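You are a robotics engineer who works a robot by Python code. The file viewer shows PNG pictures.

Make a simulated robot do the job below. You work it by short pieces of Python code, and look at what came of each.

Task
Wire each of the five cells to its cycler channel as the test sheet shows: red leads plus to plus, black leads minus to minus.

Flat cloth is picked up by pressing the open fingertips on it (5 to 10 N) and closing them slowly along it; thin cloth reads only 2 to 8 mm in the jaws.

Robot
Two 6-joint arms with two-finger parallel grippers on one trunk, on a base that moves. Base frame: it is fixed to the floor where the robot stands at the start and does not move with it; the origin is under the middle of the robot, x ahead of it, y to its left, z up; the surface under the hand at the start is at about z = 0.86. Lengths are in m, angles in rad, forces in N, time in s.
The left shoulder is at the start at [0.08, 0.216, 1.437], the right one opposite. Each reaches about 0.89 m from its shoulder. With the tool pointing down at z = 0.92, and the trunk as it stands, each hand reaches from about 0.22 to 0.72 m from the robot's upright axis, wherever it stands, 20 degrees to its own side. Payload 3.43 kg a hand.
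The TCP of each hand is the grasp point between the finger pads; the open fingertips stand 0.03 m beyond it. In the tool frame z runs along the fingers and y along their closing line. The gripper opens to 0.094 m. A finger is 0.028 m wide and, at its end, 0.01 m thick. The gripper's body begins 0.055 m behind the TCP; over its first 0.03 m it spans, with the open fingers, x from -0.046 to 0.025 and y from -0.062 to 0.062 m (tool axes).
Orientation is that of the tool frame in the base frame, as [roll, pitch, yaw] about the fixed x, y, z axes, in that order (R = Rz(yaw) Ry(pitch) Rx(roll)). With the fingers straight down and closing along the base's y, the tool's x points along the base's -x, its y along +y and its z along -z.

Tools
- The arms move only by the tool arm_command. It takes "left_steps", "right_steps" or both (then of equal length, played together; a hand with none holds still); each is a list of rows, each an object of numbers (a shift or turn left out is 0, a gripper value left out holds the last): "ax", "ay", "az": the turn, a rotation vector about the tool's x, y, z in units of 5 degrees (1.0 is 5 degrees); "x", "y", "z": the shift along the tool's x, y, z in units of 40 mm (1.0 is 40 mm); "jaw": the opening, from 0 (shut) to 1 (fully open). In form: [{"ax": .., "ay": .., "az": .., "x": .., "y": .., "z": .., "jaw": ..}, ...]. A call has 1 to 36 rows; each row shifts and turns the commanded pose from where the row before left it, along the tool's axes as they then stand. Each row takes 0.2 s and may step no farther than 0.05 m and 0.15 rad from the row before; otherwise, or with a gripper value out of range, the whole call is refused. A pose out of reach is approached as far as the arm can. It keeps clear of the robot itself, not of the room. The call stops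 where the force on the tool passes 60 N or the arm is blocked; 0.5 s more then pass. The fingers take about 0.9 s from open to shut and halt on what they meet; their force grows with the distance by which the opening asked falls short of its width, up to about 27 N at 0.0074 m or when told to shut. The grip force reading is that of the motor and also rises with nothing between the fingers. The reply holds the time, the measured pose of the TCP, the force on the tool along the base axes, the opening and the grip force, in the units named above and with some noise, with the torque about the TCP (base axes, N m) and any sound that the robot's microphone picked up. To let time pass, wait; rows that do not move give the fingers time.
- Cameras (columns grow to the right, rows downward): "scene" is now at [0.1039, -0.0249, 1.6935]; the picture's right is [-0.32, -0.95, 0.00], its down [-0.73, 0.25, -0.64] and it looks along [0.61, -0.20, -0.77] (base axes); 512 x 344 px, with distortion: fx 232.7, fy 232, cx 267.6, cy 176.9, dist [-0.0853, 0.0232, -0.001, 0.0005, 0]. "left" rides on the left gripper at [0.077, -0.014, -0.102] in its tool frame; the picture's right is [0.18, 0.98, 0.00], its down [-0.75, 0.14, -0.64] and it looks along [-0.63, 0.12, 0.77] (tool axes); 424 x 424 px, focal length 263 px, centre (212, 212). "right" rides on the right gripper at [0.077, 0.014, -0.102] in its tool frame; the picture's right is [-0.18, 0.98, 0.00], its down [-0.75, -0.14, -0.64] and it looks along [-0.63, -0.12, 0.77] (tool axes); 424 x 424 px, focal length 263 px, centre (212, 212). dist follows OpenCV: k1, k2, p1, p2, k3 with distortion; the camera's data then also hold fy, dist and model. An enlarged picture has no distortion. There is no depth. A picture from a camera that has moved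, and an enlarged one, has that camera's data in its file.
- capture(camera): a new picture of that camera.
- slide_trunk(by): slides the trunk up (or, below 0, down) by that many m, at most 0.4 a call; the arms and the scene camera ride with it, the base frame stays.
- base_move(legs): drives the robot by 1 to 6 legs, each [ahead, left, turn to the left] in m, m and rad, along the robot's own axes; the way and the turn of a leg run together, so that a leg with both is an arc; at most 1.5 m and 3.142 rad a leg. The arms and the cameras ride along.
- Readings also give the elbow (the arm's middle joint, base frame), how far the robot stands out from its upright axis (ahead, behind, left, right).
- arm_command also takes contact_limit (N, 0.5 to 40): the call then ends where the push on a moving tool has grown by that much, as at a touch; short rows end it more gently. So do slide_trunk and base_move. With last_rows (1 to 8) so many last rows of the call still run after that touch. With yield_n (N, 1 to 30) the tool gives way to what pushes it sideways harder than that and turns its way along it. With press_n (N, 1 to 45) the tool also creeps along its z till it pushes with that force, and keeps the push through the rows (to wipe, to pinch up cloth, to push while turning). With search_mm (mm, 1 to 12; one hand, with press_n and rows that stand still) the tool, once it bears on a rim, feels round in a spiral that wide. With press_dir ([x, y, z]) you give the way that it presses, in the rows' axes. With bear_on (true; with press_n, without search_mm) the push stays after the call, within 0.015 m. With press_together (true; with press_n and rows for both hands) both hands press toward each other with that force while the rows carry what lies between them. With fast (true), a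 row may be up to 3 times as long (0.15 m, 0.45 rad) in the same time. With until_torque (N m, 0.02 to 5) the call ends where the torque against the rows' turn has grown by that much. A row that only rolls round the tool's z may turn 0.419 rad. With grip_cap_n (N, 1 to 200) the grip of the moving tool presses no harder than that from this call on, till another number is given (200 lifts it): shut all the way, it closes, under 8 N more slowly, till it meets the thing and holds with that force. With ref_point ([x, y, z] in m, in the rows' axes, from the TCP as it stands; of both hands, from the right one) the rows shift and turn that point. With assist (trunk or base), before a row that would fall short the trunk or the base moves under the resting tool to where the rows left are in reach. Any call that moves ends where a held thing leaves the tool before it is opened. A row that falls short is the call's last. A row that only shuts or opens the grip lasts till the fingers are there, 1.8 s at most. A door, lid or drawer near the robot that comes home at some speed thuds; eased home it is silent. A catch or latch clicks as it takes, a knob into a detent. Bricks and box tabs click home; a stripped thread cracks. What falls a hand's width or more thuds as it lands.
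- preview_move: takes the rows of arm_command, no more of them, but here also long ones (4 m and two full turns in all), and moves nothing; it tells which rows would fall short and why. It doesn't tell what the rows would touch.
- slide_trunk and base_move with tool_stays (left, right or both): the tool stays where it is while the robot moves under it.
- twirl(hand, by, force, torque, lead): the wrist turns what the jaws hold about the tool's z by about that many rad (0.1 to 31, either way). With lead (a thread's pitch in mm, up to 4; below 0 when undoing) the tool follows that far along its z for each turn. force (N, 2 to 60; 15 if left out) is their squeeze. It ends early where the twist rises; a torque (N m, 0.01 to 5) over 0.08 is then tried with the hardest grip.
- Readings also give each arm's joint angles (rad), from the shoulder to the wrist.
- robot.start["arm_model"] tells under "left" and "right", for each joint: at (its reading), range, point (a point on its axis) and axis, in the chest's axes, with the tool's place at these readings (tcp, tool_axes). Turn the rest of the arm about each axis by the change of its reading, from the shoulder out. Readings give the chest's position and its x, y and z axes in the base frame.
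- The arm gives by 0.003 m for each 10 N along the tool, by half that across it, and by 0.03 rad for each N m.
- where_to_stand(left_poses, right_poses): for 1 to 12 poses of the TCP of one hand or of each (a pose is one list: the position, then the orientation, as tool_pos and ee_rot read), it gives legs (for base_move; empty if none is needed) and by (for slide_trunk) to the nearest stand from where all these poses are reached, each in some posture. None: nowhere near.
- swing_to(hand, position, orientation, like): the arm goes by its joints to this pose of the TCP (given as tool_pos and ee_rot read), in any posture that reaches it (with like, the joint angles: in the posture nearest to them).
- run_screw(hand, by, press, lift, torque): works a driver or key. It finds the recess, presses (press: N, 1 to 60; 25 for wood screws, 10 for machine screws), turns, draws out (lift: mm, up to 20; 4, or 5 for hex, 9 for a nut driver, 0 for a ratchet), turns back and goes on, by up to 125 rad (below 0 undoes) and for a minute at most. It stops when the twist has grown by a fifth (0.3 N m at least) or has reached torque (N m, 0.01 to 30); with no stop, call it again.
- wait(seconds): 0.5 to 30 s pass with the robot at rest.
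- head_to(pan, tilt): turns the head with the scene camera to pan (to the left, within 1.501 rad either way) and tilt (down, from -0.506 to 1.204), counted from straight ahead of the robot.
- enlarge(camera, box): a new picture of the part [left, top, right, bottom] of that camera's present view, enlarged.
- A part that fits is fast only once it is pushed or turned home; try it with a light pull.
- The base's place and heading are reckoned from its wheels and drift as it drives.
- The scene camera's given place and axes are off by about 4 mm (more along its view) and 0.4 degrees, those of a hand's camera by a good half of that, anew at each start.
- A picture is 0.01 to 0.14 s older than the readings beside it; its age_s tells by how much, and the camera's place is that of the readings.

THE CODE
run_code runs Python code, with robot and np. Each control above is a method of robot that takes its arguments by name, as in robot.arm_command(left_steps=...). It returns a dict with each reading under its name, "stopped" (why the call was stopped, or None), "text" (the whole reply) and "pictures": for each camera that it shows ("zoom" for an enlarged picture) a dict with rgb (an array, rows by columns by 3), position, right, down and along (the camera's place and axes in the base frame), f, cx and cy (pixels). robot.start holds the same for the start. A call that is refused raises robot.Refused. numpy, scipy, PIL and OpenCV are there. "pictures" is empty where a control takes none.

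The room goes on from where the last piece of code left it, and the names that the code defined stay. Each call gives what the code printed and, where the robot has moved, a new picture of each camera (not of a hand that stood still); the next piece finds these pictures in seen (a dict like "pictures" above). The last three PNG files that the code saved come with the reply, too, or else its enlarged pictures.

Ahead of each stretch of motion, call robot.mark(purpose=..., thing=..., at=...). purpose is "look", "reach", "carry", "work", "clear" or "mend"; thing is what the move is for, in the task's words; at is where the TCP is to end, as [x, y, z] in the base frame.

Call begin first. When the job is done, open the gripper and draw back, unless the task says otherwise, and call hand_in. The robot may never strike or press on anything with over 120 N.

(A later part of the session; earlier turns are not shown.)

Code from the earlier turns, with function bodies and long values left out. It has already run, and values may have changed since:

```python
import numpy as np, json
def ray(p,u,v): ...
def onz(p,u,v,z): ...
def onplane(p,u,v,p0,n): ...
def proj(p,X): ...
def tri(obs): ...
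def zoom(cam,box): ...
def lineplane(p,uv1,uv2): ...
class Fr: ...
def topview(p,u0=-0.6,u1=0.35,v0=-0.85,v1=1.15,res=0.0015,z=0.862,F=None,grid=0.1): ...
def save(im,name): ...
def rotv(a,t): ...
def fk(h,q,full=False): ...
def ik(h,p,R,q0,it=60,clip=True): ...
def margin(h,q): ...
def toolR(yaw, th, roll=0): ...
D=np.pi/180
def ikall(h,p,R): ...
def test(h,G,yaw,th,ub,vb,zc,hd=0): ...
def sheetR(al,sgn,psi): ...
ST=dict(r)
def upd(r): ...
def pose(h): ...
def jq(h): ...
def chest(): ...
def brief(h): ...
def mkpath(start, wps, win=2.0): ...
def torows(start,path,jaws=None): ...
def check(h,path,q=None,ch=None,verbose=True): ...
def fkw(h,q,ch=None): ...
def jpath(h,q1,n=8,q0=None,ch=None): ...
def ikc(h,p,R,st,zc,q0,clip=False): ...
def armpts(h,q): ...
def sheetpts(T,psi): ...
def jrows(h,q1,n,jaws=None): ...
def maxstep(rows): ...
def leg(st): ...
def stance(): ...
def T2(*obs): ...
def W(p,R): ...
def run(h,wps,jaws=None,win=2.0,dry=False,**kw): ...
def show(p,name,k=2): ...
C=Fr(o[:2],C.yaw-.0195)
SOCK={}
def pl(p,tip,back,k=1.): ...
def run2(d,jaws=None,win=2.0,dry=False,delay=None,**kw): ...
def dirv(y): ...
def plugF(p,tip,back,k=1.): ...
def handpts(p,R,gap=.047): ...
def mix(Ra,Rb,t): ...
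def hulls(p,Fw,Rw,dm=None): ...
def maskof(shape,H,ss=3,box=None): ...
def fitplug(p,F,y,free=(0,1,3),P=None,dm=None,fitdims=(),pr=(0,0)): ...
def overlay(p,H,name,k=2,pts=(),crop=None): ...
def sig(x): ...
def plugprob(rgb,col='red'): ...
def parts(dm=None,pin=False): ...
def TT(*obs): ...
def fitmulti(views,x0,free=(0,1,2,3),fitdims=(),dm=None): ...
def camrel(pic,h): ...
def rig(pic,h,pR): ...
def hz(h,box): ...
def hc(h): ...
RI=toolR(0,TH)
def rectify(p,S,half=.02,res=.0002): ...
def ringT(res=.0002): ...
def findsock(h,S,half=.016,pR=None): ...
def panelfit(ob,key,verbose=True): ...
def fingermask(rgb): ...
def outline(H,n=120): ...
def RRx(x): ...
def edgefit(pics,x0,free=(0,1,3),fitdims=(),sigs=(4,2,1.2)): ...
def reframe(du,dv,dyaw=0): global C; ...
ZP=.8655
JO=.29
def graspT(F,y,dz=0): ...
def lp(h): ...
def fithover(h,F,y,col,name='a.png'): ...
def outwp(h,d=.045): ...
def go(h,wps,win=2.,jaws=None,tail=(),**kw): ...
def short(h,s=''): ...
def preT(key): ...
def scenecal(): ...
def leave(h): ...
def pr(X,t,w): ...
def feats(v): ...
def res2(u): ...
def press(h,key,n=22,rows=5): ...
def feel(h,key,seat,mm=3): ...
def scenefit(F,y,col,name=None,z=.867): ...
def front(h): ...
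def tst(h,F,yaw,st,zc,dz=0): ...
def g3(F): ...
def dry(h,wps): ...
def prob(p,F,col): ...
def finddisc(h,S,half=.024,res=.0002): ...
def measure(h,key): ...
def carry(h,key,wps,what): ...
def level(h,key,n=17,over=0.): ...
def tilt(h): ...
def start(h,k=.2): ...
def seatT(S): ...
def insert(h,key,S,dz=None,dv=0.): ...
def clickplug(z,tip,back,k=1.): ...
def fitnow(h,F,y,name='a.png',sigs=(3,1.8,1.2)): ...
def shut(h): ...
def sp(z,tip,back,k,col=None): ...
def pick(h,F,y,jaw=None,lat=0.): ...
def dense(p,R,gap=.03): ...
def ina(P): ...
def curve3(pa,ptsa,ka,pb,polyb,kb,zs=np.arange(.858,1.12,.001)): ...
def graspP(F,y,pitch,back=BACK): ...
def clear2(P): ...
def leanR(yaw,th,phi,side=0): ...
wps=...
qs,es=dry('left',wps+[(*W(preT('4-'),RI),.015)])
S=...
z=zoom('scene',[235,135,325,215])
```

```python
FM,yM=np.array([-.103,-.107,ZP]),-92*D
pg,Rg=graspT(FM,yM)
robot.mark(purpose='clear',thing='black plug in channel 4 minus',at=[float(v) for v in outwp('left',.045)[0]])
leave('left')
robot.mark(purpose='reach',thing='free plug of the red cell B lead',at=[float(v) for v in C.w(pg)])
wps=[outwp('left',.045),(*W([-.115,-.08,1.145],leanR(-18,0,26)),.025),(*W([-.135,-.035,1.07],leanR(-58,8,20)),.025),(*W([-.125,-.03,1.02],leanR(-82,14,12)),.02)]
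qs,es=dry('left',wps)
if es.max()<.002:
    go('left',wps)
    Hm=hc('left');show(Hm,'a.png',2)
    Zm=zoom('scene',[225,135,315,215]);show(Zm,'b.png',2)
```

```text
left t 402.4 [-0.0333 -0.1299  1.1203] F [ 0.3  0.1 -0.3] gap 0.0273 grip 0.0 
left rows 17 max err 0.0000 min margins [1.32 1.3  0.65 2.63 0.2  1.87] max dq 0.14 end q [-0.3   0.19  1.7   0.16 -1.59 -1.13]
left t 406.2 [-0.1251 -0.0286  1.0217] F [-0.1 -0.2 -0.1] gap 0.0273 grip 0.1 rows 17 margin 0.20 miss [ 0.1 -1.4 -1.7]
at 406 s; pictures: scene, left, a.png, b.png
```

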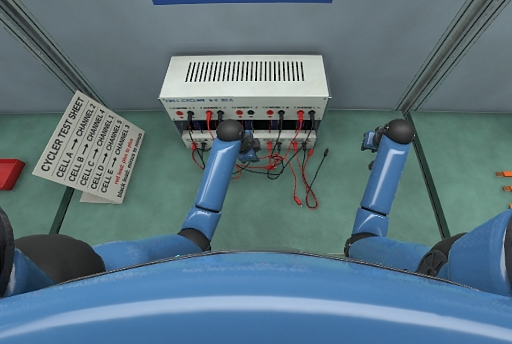

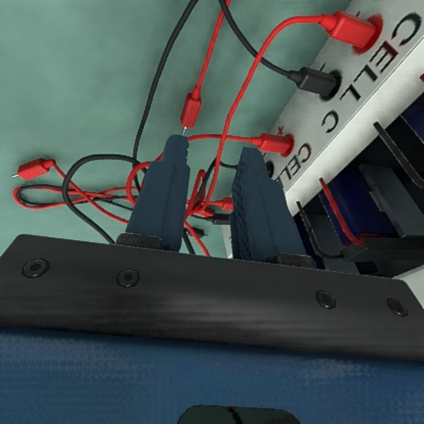

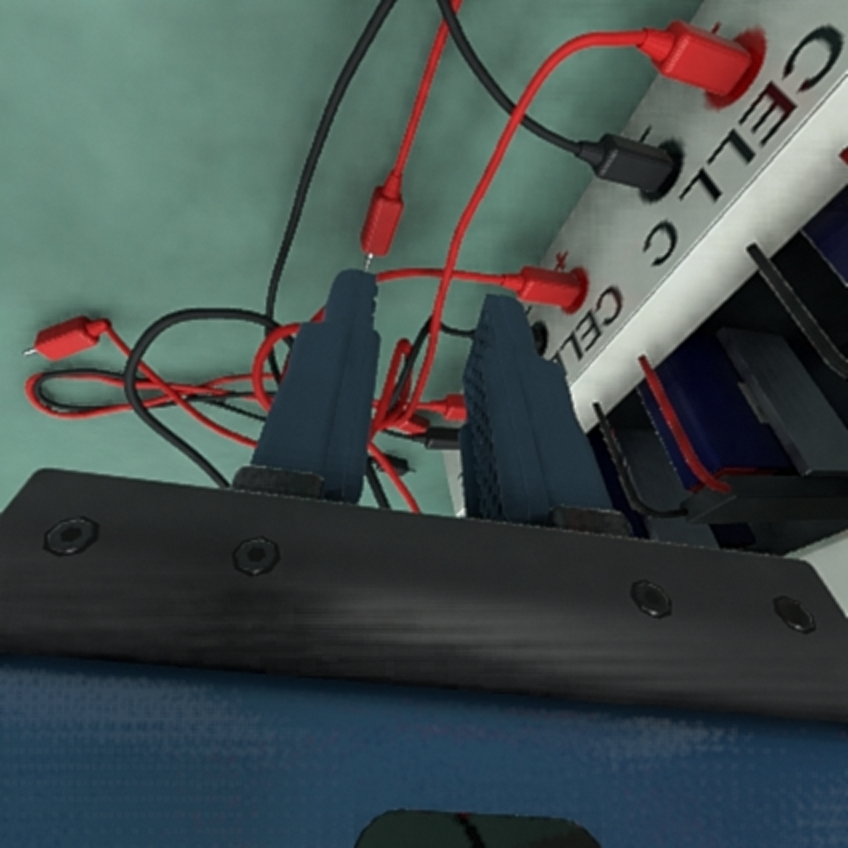

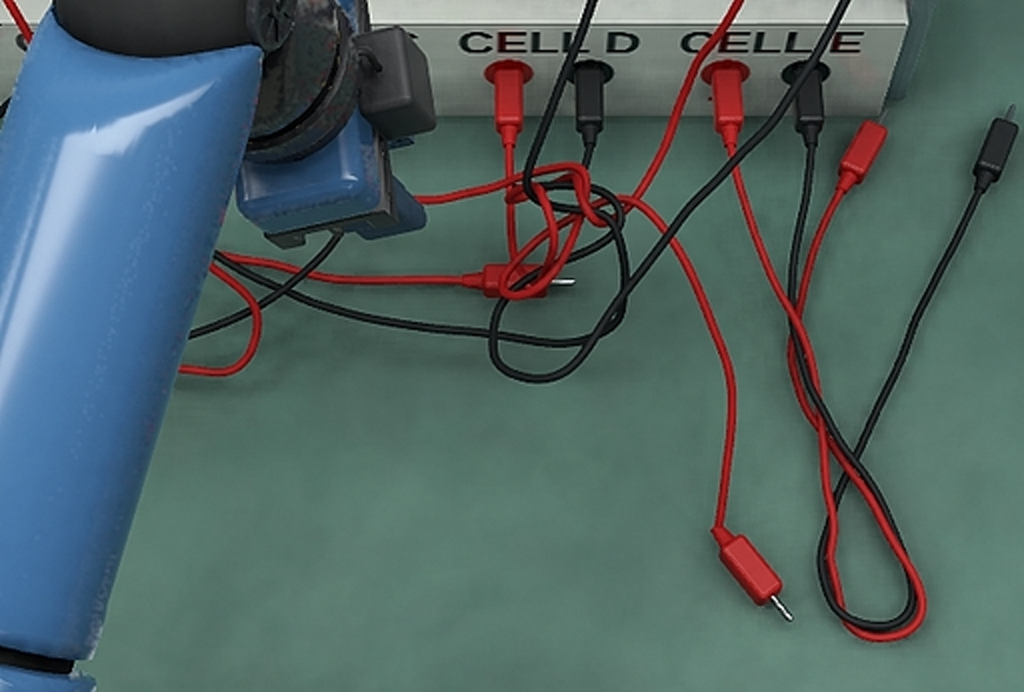

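```python
F,y=fithover('left',[-.103,-.107],-92*D,'red')
Zm2=dict(Zm);Zm2['position']=np.array(Zm['position'])+C.R@[-.004,-.004,0]
print('chk D+',TT((Zm2,510,145,2),(Hm,505,283,2)))
print('C+ leg',curve3(Hm,[(470,220),(450,265),(437,320),(430,370),(415,405)],2,Zm2,[(330,190),(380,200),(420,200),(460,195),(520,177),(560,166),(582,170)],2))
print('D+',curve3(Hm,[(480,280),(420,273),(385,276),(320,315),(280,333),(258,365)],2,Zm2,[(510,145),(511,200),(514,255),(512,285),(520,295)],2))
print('b1u',curve3(Hm,[(380,15),(335,95),(300,195),(275,290)],2,Zm2,[(220,255),(290,292),(360,315),(440,330),(540,342),(600,333)],2))
print('Rb2',curve3(Hm,[(260,320),(190,314),(145,340),(130,385),(160,430),(215,475)],2,Zm2,[(530,275),(497,315),(493,355),(520,378),(560,375),(590,345),(630,285),(690,210)],2))
```

```text
plug [-0.0994 -0.1122  0.8655] yaw -91.0 moved [ 0.0036 -0.0052] 1.0 fill 0.99 edge 0.49
chk D+ (array([-0.046 , -0.0872,  0.9073]), [array([-0.1, -1.9]), array([-1.8, -0.9])])
C+ leg [[-0.07  -0.064  0.898  0.219]
 [-0.082 -0.072  0.921  0.221]
 [-0.083 -0.091  0.935  0.163]
 [-0.082 -0.111  0.947  2.276]
 [-0.093 -0.109  0.968  3.958]]
D+ [[-0.058 -0.087  0.909  0.348]
 [-0.088 -0.088  0.909  0.279]
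 [-0.105 -0.089  0.914  0.103]
 [-0.135 -0.088  0.943  0.533]
 [-0.151 -0.088  0.954  0.345]
 [-0.158 -0.087  0.971  0.662]]
b1u [[-0.125 -0.006  0.881  0.095]
 [-0.136 -0.03   0.892  0.187]
 [-0.143 -0.073  0.89   0.109]
 [-0.149 -0.118  0.9    0.19 ]]
Rb2 [[-0.155 -0.127  0.912  0.202]
 [-0.183 -0.108  0.93   0.051]
 [-0.196 -0.097  0.955  0.071]
 [-0.195 -0.079  0.988  0.108]
 [-0.186 -0.083  1.001  0.104]
 [-0.171 -0.136  0.988  0.71 ]]
at 406 s; pictures: a.png
```

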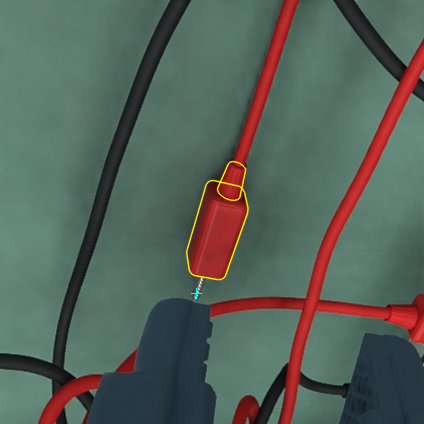

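```python
pg,Rg=graspT(F,y);ax=Rg[:,2]
wps=[(*W(pg-ax*.085+[-.014,.006,0],leanR(-88,22,5)),.02),(*W(pg-ax*.035+[-.008,.004,0],Rg),.016),(*W(pg-ax*.016+[0,0,.002],Rg),.012),(*W(pg,Rg),.01)]
dry('left',wps)
go('left',wps,win=1.5,contact_limit=6)
F,y=fitnow('left',F,y,'a.png')
z=zoom('scene',[225,135,315,215]);show(z,'b.png',2)
```

```text
left rows 12 max err 0.0000 min margins [1.58 1.34 0.84 2.44 0.43 1.57] max dq 0.1 end q [-0.28  0.46  0.88  0.43 -1.26 -1.43]
left t 412.2 [-0.1005 -0.0781  0.8933] F [-1.2  0.9  0.3] gap 0.0272 grip 0.1 rows 11 margin 0.44 miss [1.7 1.3 0.9]
plug [-0.1022 -0.1141  0.8655] yaw -91.1 edge 0.46 ahead 0.0360 lat -0.0011
at 412 s; pictures: scene, left, a.png, b.png
```

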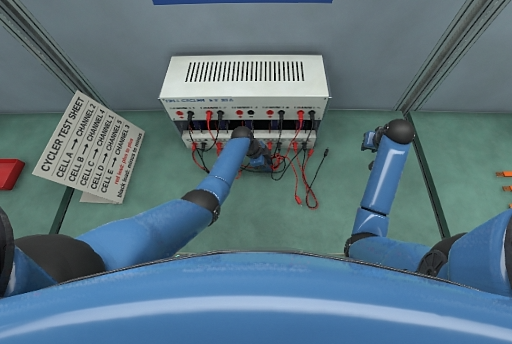

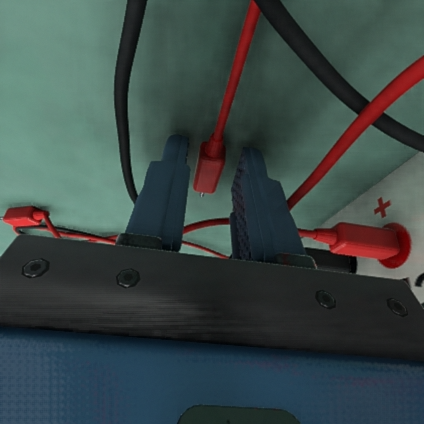

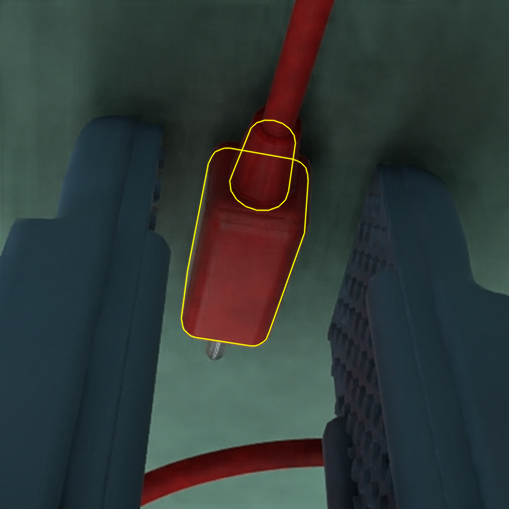

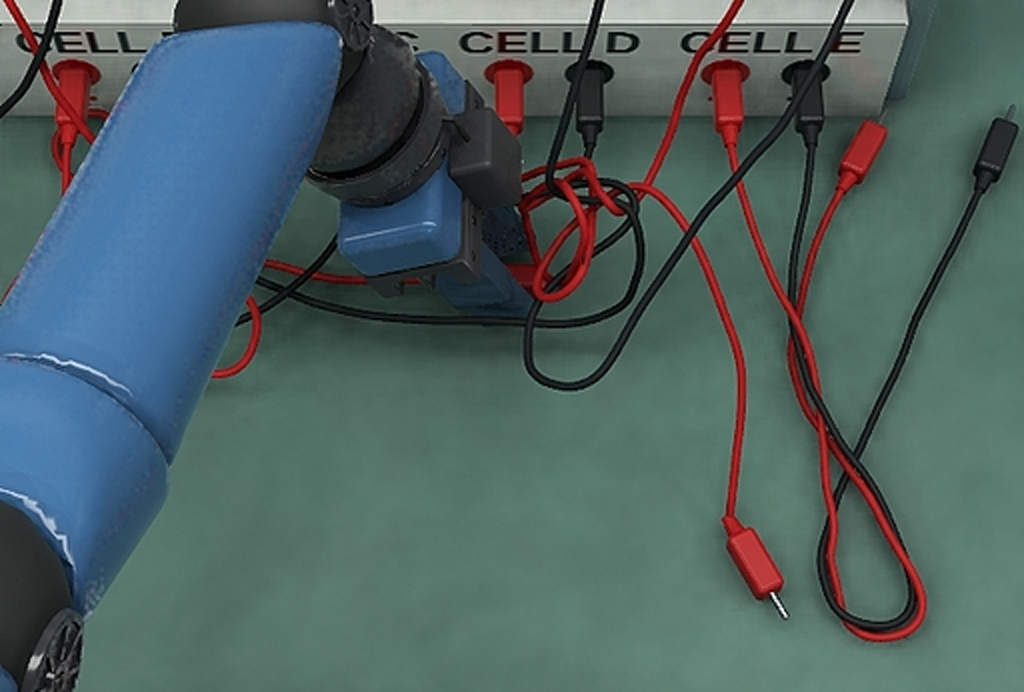

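```python
shut('left');save(front('left'),'a.png')
robot.mark(purpose='carry',thing='red cell B lead to channel 4 plus',at=[float(v) for v in C.w(seatT(SOCK['4+']))])
w1=[(*W([-.102,-.06,.903],leanR(-90,22,0)),.012),(*W([-.108,-.027,.92],leanR(-82,16,3)),.014),(*W([-.128,-.012,.99],leanR(-62,12,12)),.018)]
w2=[(*W([-.132,-.035,1.075],leanR(-26,4,23)),.022),(*W([-.105,-.08,1.122],RI),.02)]
qs,es=dry('left',w1+w2+[(*W(preT('4+'),RI),.015)])
go('left',w1,contact_limit=4)
z=zoom('scene',[215,135,305,215]);show(z,'b.png',2)
```

```text
left t 413.3 [-0.1006 -0.078   0.8933] F [0.6 0.2 0.8] gap 0.013 grip 26.5 
left rows 22 max err 0.0000 min margins [1.35 1.27 0.68 2.44 0.25 1.58] max dq 0.15 end q [-0.5   0.44  1.65 -0.2  -1.72  0.43]
left t 419.2 [-0.126  -0.0114  0.989 ] F [1.  0.2 0.4] gap 0.013 grip 27.3 rows 11 margin 0.54 miss [-2.  -0.6  1. ]
at 419 s; pictures: scene, left, a.png, b.png
```

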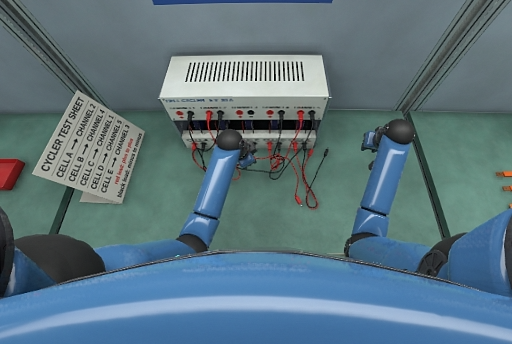

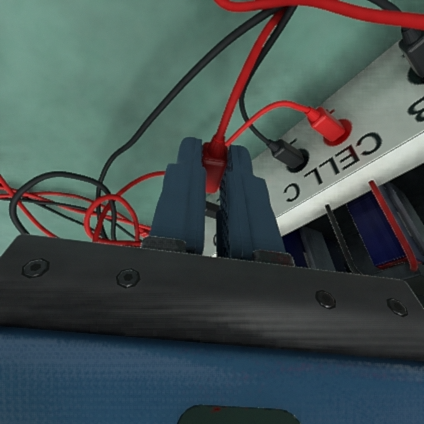

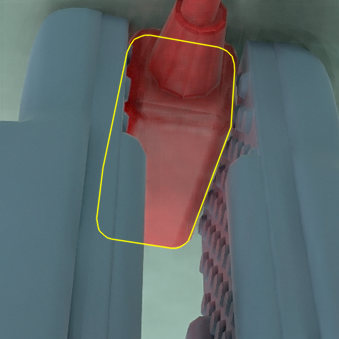

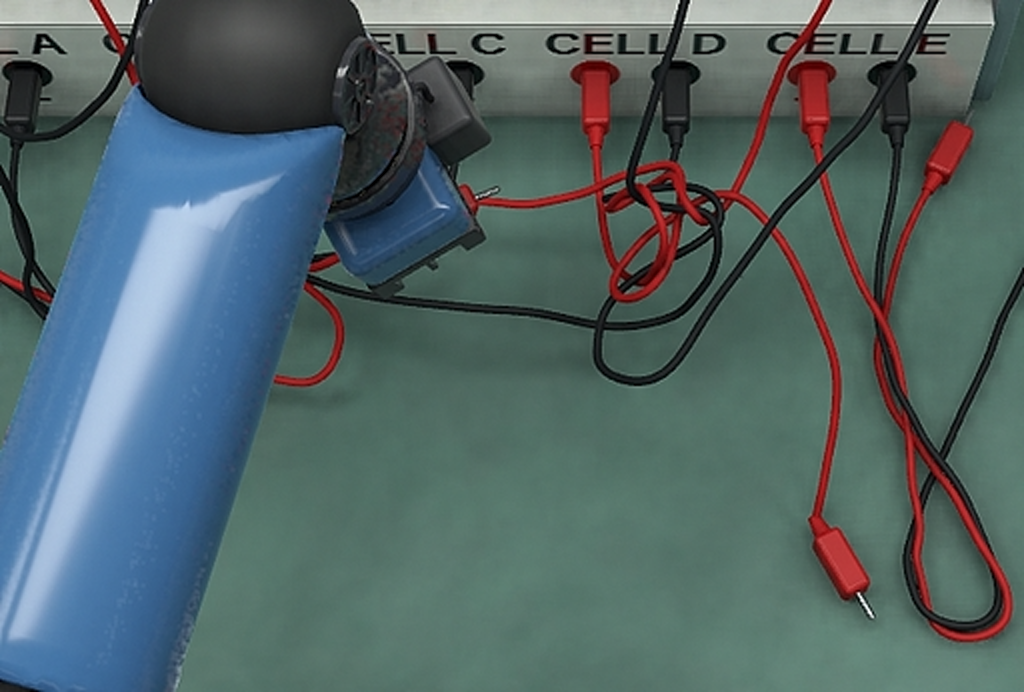

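```python
S=carry('left','4+',w2,'red cell B lead to channel 4 plus');print(S)
z=zoom('scene',[205,135,305,215]);show(z,'b.png',2)
```

```text
left t 422.4 [-0.0674 -0.0893  1.123 ] F [ 0.  -0.2 -0.1] gap 0.013 grip 27.3 rows 14 margin 0.25 miss [-0.1  1.3  1.4]
{'3+': [-1.6, -3.0, -1.0], '3-': [-1.7, -3.0, -1.0], '4+': [-1.8, -2.7, 0.35], '4-': [-2.7, -2.9, 0.38], '5+': [-3.1, -2.7, 0.72]}
panel 4+ ['3+', '3-', '4+', '4-', '5+'] socket [-0.0013 -0.0903  1.0958] off [-0.0013 -0.0023 -0.0022] yaw -0.0024 roll -0.0022 rms mm 0.11
[-0.0013 -0.0903  1.0958]
at 422 s; pictures: scene, left, a.png, b.png
```

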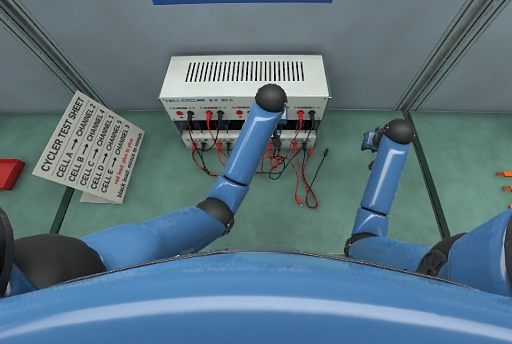

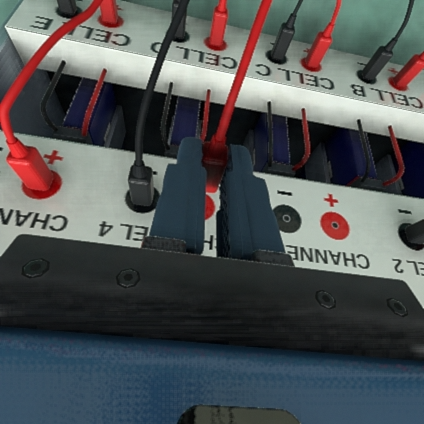

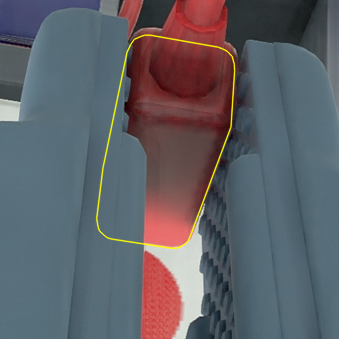

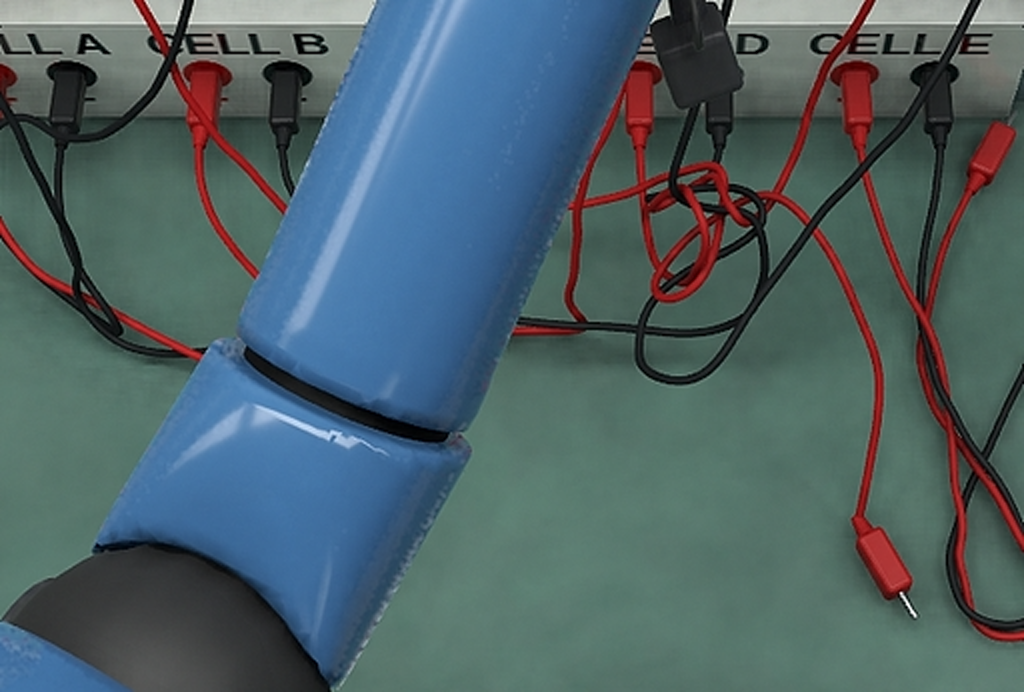

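```python
ok=insert('left','4+',S,dz=0.,dv=.0004)
z=zoom('scene',[235,135,335,225]);show(z,'b.png',2)
```

```text
lined up, mm [-21.4   1.2   1.1]
left t 425.6 [-0.0314 -0.0899  1.1223] F [-4.5 -0.2 -0.3] gap 0.013 grip 27.4 vs seat mm [ 1.3 -0.   0.1] tilt [ 0.005  0.015 -0.   ]
   > heard: snap
   > stopped in row 7 (left hand): the force on the tool changed by as much as was asked; the commanded pose now lies on the row's line, as far along as the tool got
SNAP
at 426 s; pictures: scene, left, a.png, b.png
```

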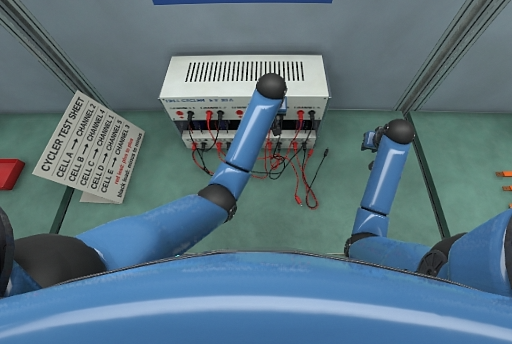

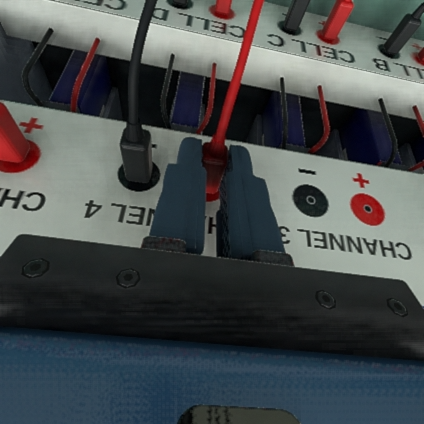

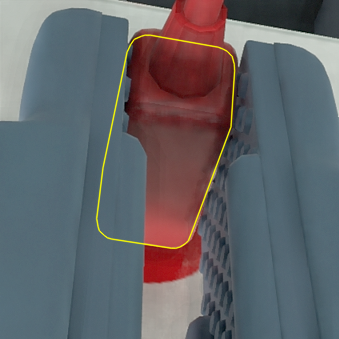

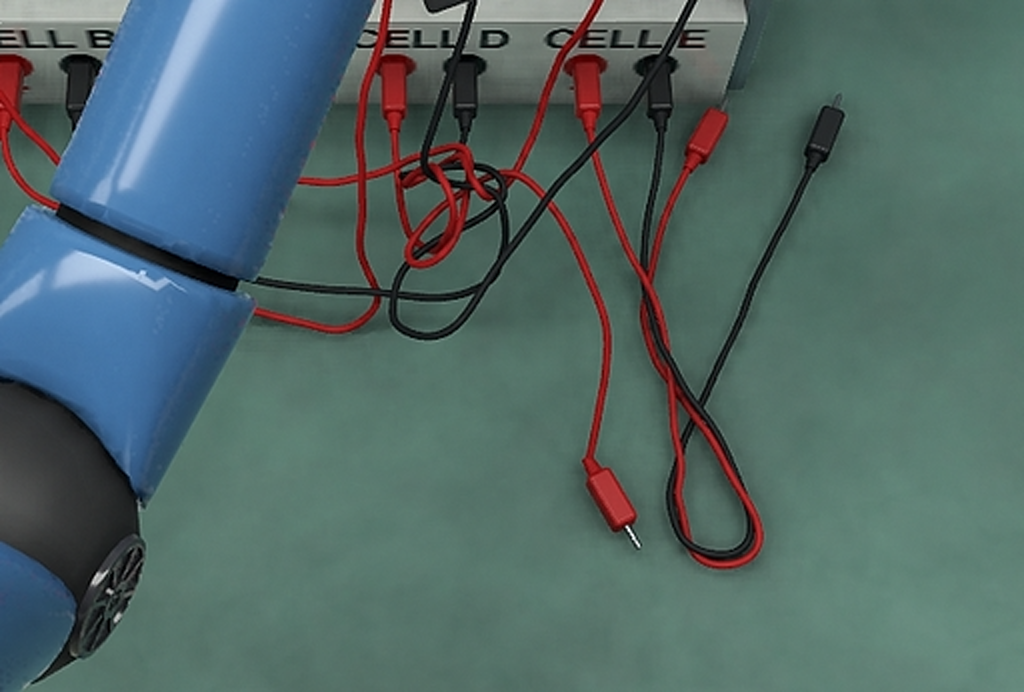

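```python
F,y=sp(z,(640,548),(590,460),2);print(F,y/D)
F=F+[-.003,.003,0]
pg,Rg=graspT(F,y)
wps=[outwp('left',.045),(*W([-.15,-.11,1.15],leanR(-22,0,27)),.03),(*W([-.27,-.18,1.06],leanR(-85,0,22)),.03),(*W([-.285,-.215,.98],leanR(-130,8,8)),.03),(*W(pg+[-.008,-.003,.045],leanR(y/D,16,2)),.02)]
P=run2({'left':wps},dry=True);print(clear2(P))
```

```text
[-0.2626 -0.2094  0.8655] -154.42759298226167
left rows 27 max err 0.0000 min margins [0.92 1.3  0.62 2.55 0.16 1.  ] max dq 0.16 end q [-0.69  0.39  1.18  0.23 -1.66 -2.  ]
27 every row is in reach
[0.107 0.078 0.144 0.09 ]
at 426 s; pictures: scene
```

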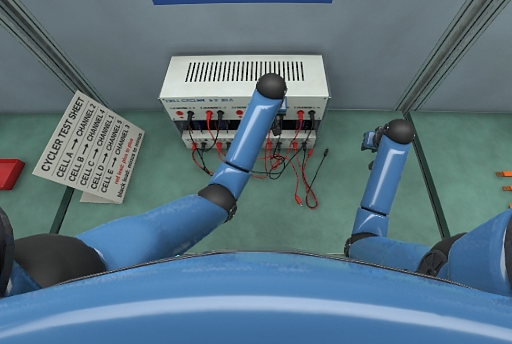

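```python
zt=zoom('scene',[150,60,260,134]);show(zt,'a.png',2)
def onu(p,u,v,u0=0.):
    a=C.l(onz(p,u,v,.9));c=C.l(p['position']);t=(u0-c[0])/(a[0]-c[0]);return c+t*(a-c)
for row in(330,345,360): print(row,onu(zt,300/2,row/2))
```

```text
330 [0.     0.2092 1.188 ]
345 [0.     0.2117 1.1808]
360 [0.     0.2142 1.1735]
at 426 s; pictures: a.png
```

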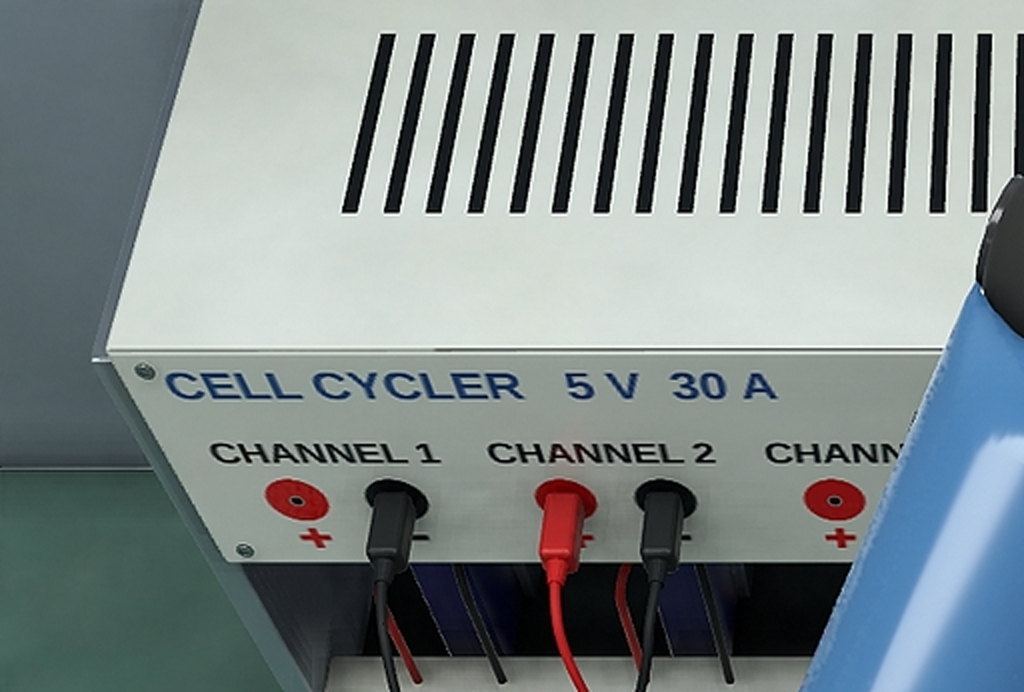

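```python
robot.mark(purpose='clear',thing='red plug in channel 4 plus',at=[float(v) for v in outwp('left',.045)[0]])
leave('left')
ph=F-dirv(y)*.02;ph[2]=.94
robot.mark(purpose='reach',thing='free plug of the red cell C lead',at=[float(v) for v in C.w([ph[0],ph[1],.894])])
wps=[outwp('left',.045),(*W([-.15,-.11,1.15],leanR(-22,0,27)),.03),(*W([-.265,-.18,1.06],leanR(-85,0,22)),.03),(*W([-.275,-.21,.985],leanR(-128,0,10)),.03),(*W(ph,leanR(y/D,0,0)),.02)]
go('left',wps)
F,y=fithover('left',F,y,'red')
z=zoom('scene',[235,135,335,225]);show(z,'b.png',2)
```

```text
left t 426.7 [-0.0293 -0.0898  1.121 ] F [-0.1 -0.   0.5] gap 0.027 grip 0.2 
left t 432.5 [-0.2452 -0.1991  0.9376] F [-1.2 -0.4 -0.2] gap 0.027 grip 0.1 rows 27 margin 0.16 miss [-2.4  1.3  2.4]
plug [-0.2644 -0.2081  0.8655] yaw -153.7 moved [ 0.0013 -0.0017] 0.7 fill 0.99 edge 0.49
at 432 s; pictures: scene, left, a.png, b.png
```

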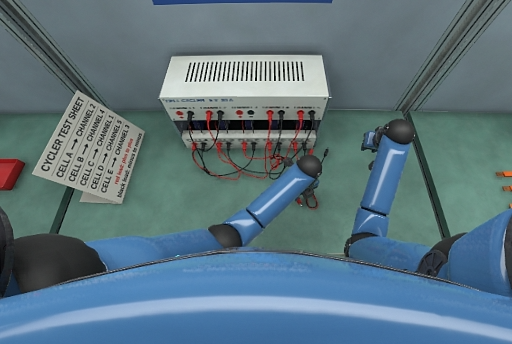

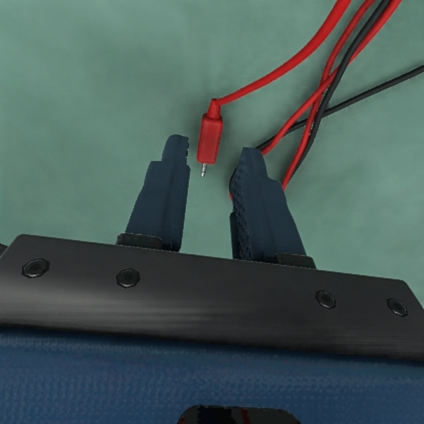

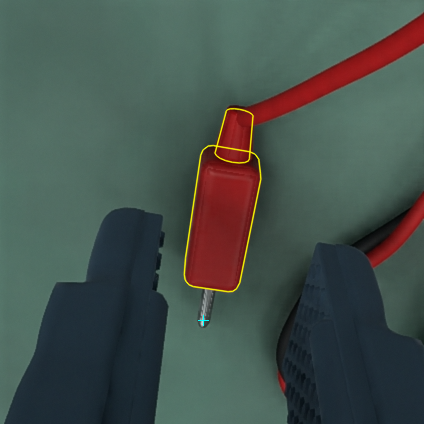

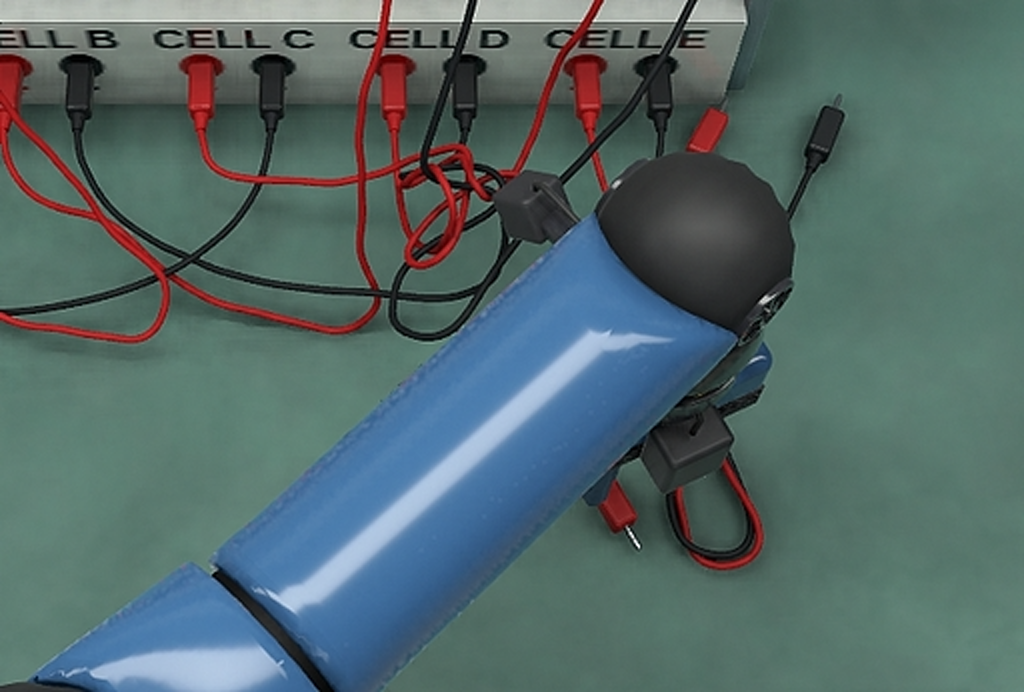

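```python
pg=F-dirv(y)*.018;pg[2]=.8925;Rg=leanR(y/D,0,0)
go('left',[(*W(pg+[0,0,.02],Rg),.016),(*W(pg,Rg),.012)],win=1.5,tail=[dict(jaw=0)])
assert .0115<ST['left_finger_gap']<.0145
robot.mark(purpose='carry',thing='red cell C lead, drawn out from under the hanging leads',at=[float(v) for v in C.w([-.335,-.195,.894])])
go('left',[(*W([-.262,-.198,.899],leanR(y/D+3,0,0)),.014),(*W([-.338,-.195,.898],leanR(-142,0,0)),.016),(*W([-.333,-.195,.8935],leanR(-142,0,0)),.008)],win=1.5,contact_limit=5)
z=zoom('scene',[235,135,335,225]);show(z,'b.png',2)
```

```text
left t 434.4 [-0.2477 -0.201   0.8932] F [ 0.5 -0.3 -0.2] gap 0.0131 grip 27.4 rows 6 margin 0.42 miss [-0.5  0.9 -0.7]
left t 438.8 [-0.3331 -0.1944  0.8954] F [1.7 0.3 2.3] gap 0.0131 grip 27.0 rows 9 margin 0.46 miss [ 0.1 -0.6 -1.9]
at 439 s; pictures: scene, left, b.png
```

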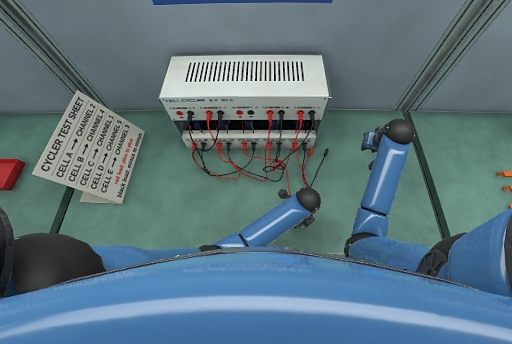

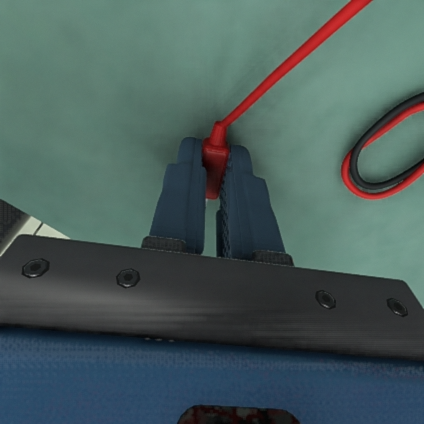

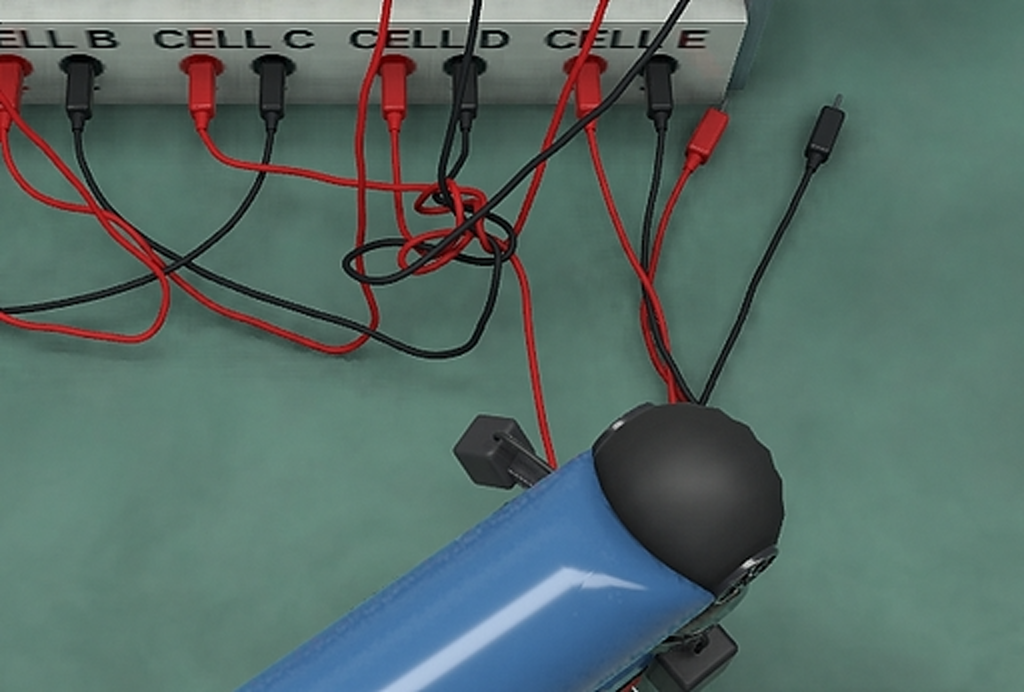

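```python
robot.mark(purpose='reach',thing='free plug of the red cell C lead, new grip',at=[float(v) for v in C.w([-.29,-.195,.894])])
go('left',[(*W([-.325,-.196,.8945],leanR(-166,0,0)),.012)],win=1.,tail=[dict(jaw=.22)])
z=hz('left',[132,60,292,220]);show(z,'a.png',2)
zs=zoom('scene',[235,135,335,225]);show(zs,'b.png',2)
```

```text
left t 440.6 [-0.3248 -0.1962  0.8939] F [ 0.  -0.6 -0.3] gap 0.0208 grip 0.0 rows 6 margin 0.46 miss [-0.2  0.2  0.6]
at 441 s; pictures: scene, left, a.png, b.png
```

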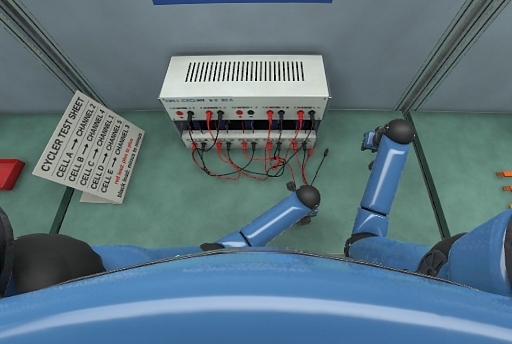

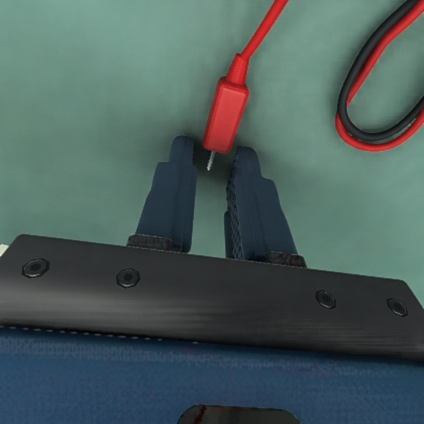

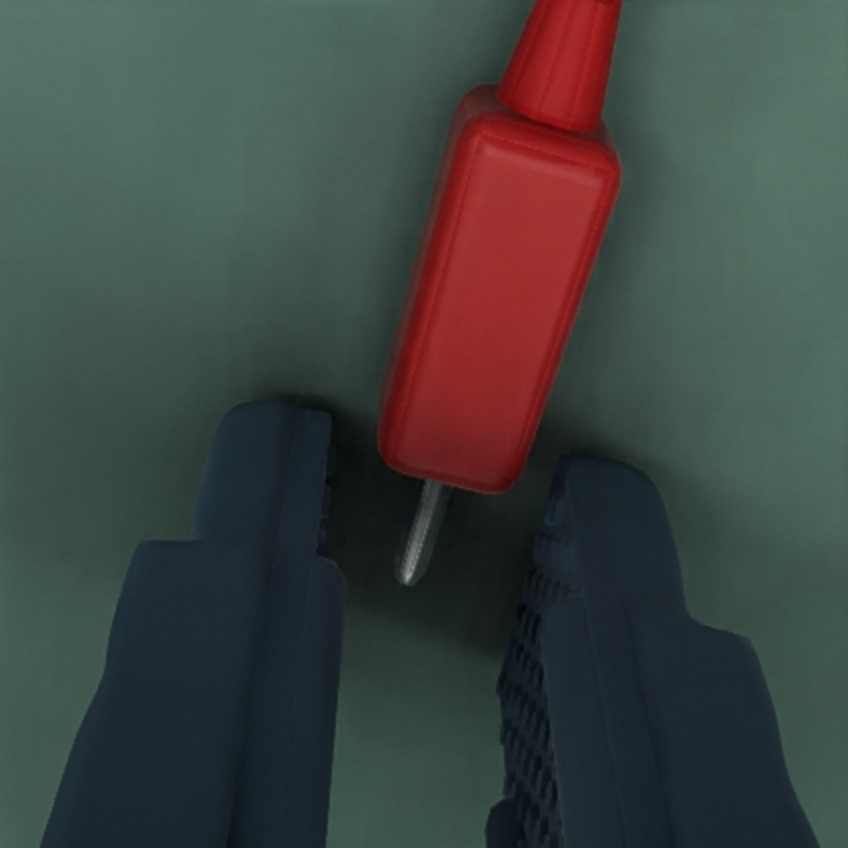

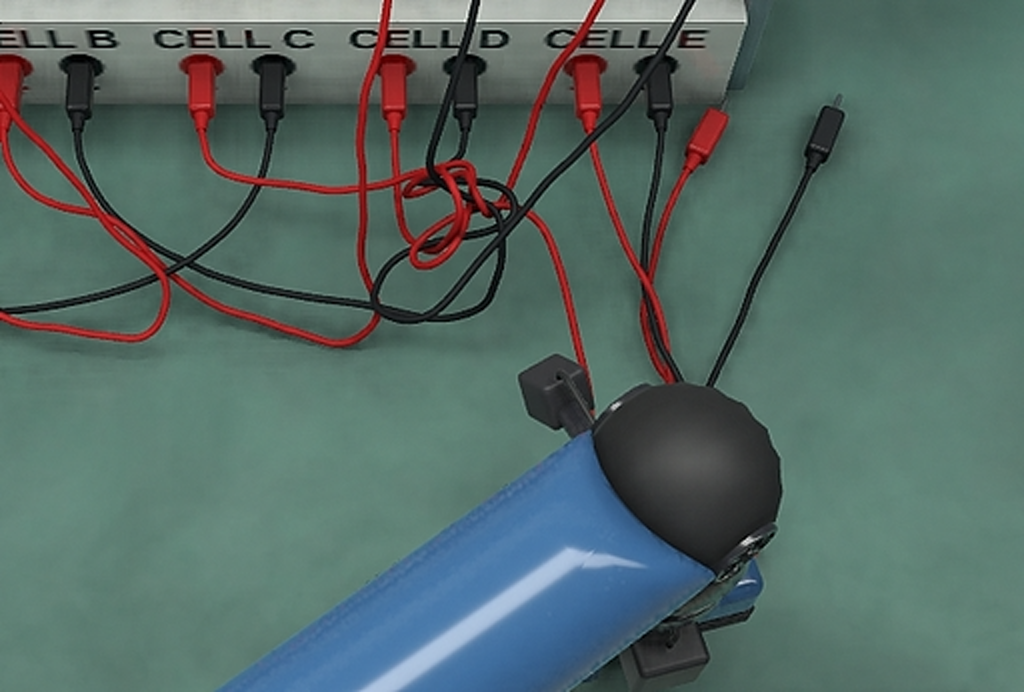

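```python
F1=C.l(onz(z,452/2,462/2,.8665))
r=edgefit([z],np.r_[F1,-167*D,0,0],free=(0,1,2,3,4,5),sigs=(4,2.5,1.5,1.2));x=r[0];print(x[:3],x[3:]/D,r[3])
F=np.r_[x[:2],ZP];y=x[3]
r2=edgefit([z],np.r_[F,y],free=(0,1,3),sigs=(3,1.8,1.2));print(r2[0][:3],r2[0][3]/D,r2[3]);F=r2[0][:3];y=r2[0][3]
pg,Rg=graspT(F,y);p,R=lp('left')
mid=(p+pg)/2+[0,0,.005]
go('left',[(*W(mid,mix(R,Rg,.5)),.014),(*W(pg,Rg),.012)],win=1.5,jaws={0:JO})
F,y=fitnow('left',F,y,'a.png')
```

```text
[-0.3156 -0.1942  0.8634] [-169.8866    2.3514    5.5965] 0.4833745840435583
[-0.3149 -0.1933  0.8655] -170.10889963497442 0.46583835783960154
left t 442.5 [-0.2809 -0.187   0.8926] F [-0.5  0.8  0.3] gap 0.0269 grip 0.0 rows 6 margin 0.37 miss [ 0.9 -0.2  1.6]
plug [-0.3173 -0.1935  0.8655] yaw -170.4 edge 0.54 ahead 0.0370 lat 0.0002
at 442 s; pictures: scene, left, a.png
```

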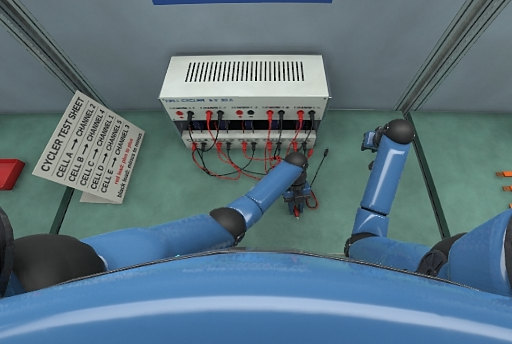

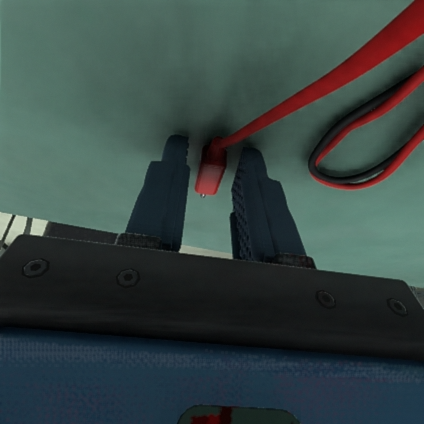

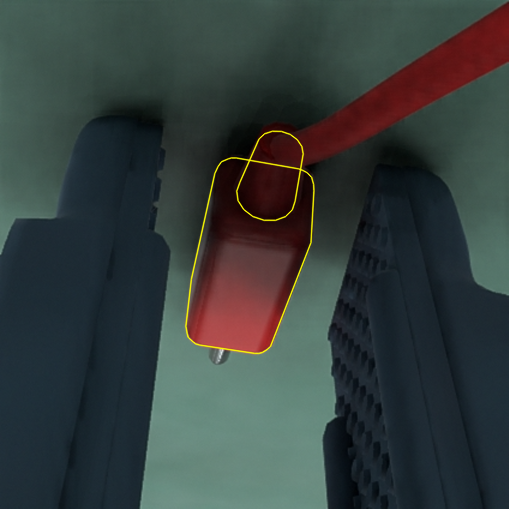

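```python
shut('left');save(front('left'),'a.png')
robot.mark(purpose='carry',thing='red cell C lead to channel 1 plus',at=[float(v) for v in C.w(seatT(SOCK['1+']))])
w1=[(*W([-.292,-.192,.93],leanR(-158,16,2)),.018),(*W([-.275,-.205,1.01],leanR(-105,4,16)),.025),(*W([-.215,-.16,1.10],leanR(-42,2,26)),.025),(*W([-.17,-.06,1.135],leanR(-8,0,27)),.025),(*W([-.16,.0,1.135],RI),.025)]
w2=[(*W([-.135,.12,1.13],RI),.02),(*W([-.11,.23,1.125],RI),.02)]
P=run2({'left':w1+w2+[(*W(preT('1+'),RI),.015)]},dry=True);print(clear2(P))
go('left',w1)
zs=zoom('scene',[205,115,325,215]);show(zs,'b.png',2)
```

```text
left t 443.9 [-0.2786 -0.1871  0.8939] F [-0.4  0.   0.4] gap 0.0131 grip 27.2 
left rows 43 max err 0.0000 min margins [0.95 1.29 0.44 2.53 0.13 0.74] max dq 0.15 end q [ 0.22  0.33  1.84  0.09 -1.75 -0.18]
43 every row is in reach
[0.119 0.078 0.154 0.087]
left t 450.0 [-0.1613 -0.0016  1.1358] F [-0.2  0.8  0.1] gap 0.0132 grip 26.9 rows 28 margin 0.13 miss [ 1.3  1.6 -0.8]
at 450 s; pictures: scene, left, a.png, b.png
```

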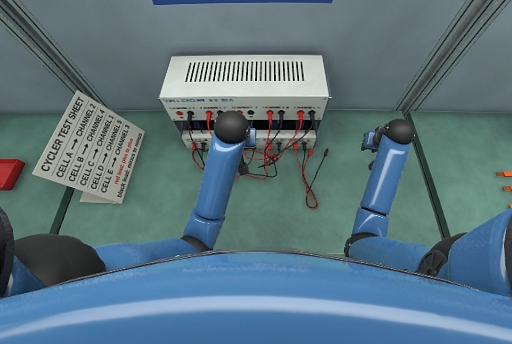

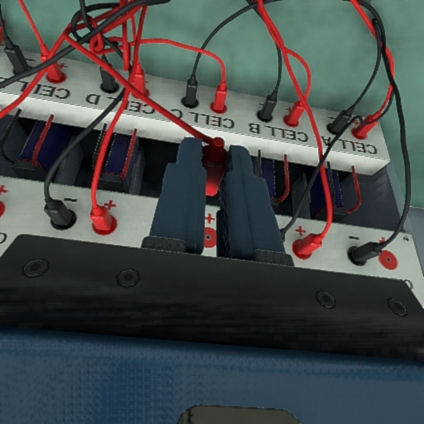

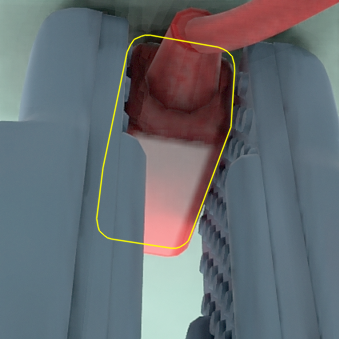

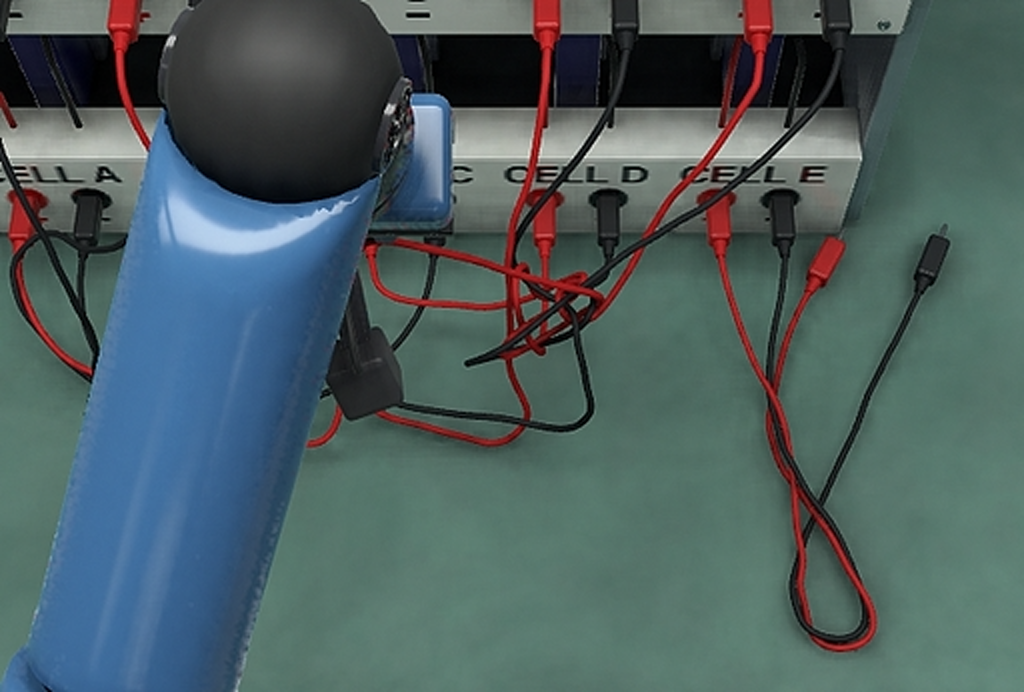

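```python
w2=[(*W([-.135,.11,1.128],RI),.02),(*W([-.105,.236,1.124],RI),.02)]
go('left',w2,contact_limit=6)
save(front('left'),'a.png')
zs=zoom('scene',[185,110,315,210]);show(zs,'b.png',2)
```

```text
left t 459.6 [-0.1129  0.2067  1.1219] F [ 0.7 -4.6 -1.4] gap 0.0132 grip 27.1 rows 15 margin 0.13 miss [ 7.9 29.3  2.1]
   > stopped in row 13 (left hand): the force on the tool changed by as much as was asked; the commanded pose now lies on the row's line, as far along as the tool got
at 460 s; pictures: scene, left, a.png, b.png
```

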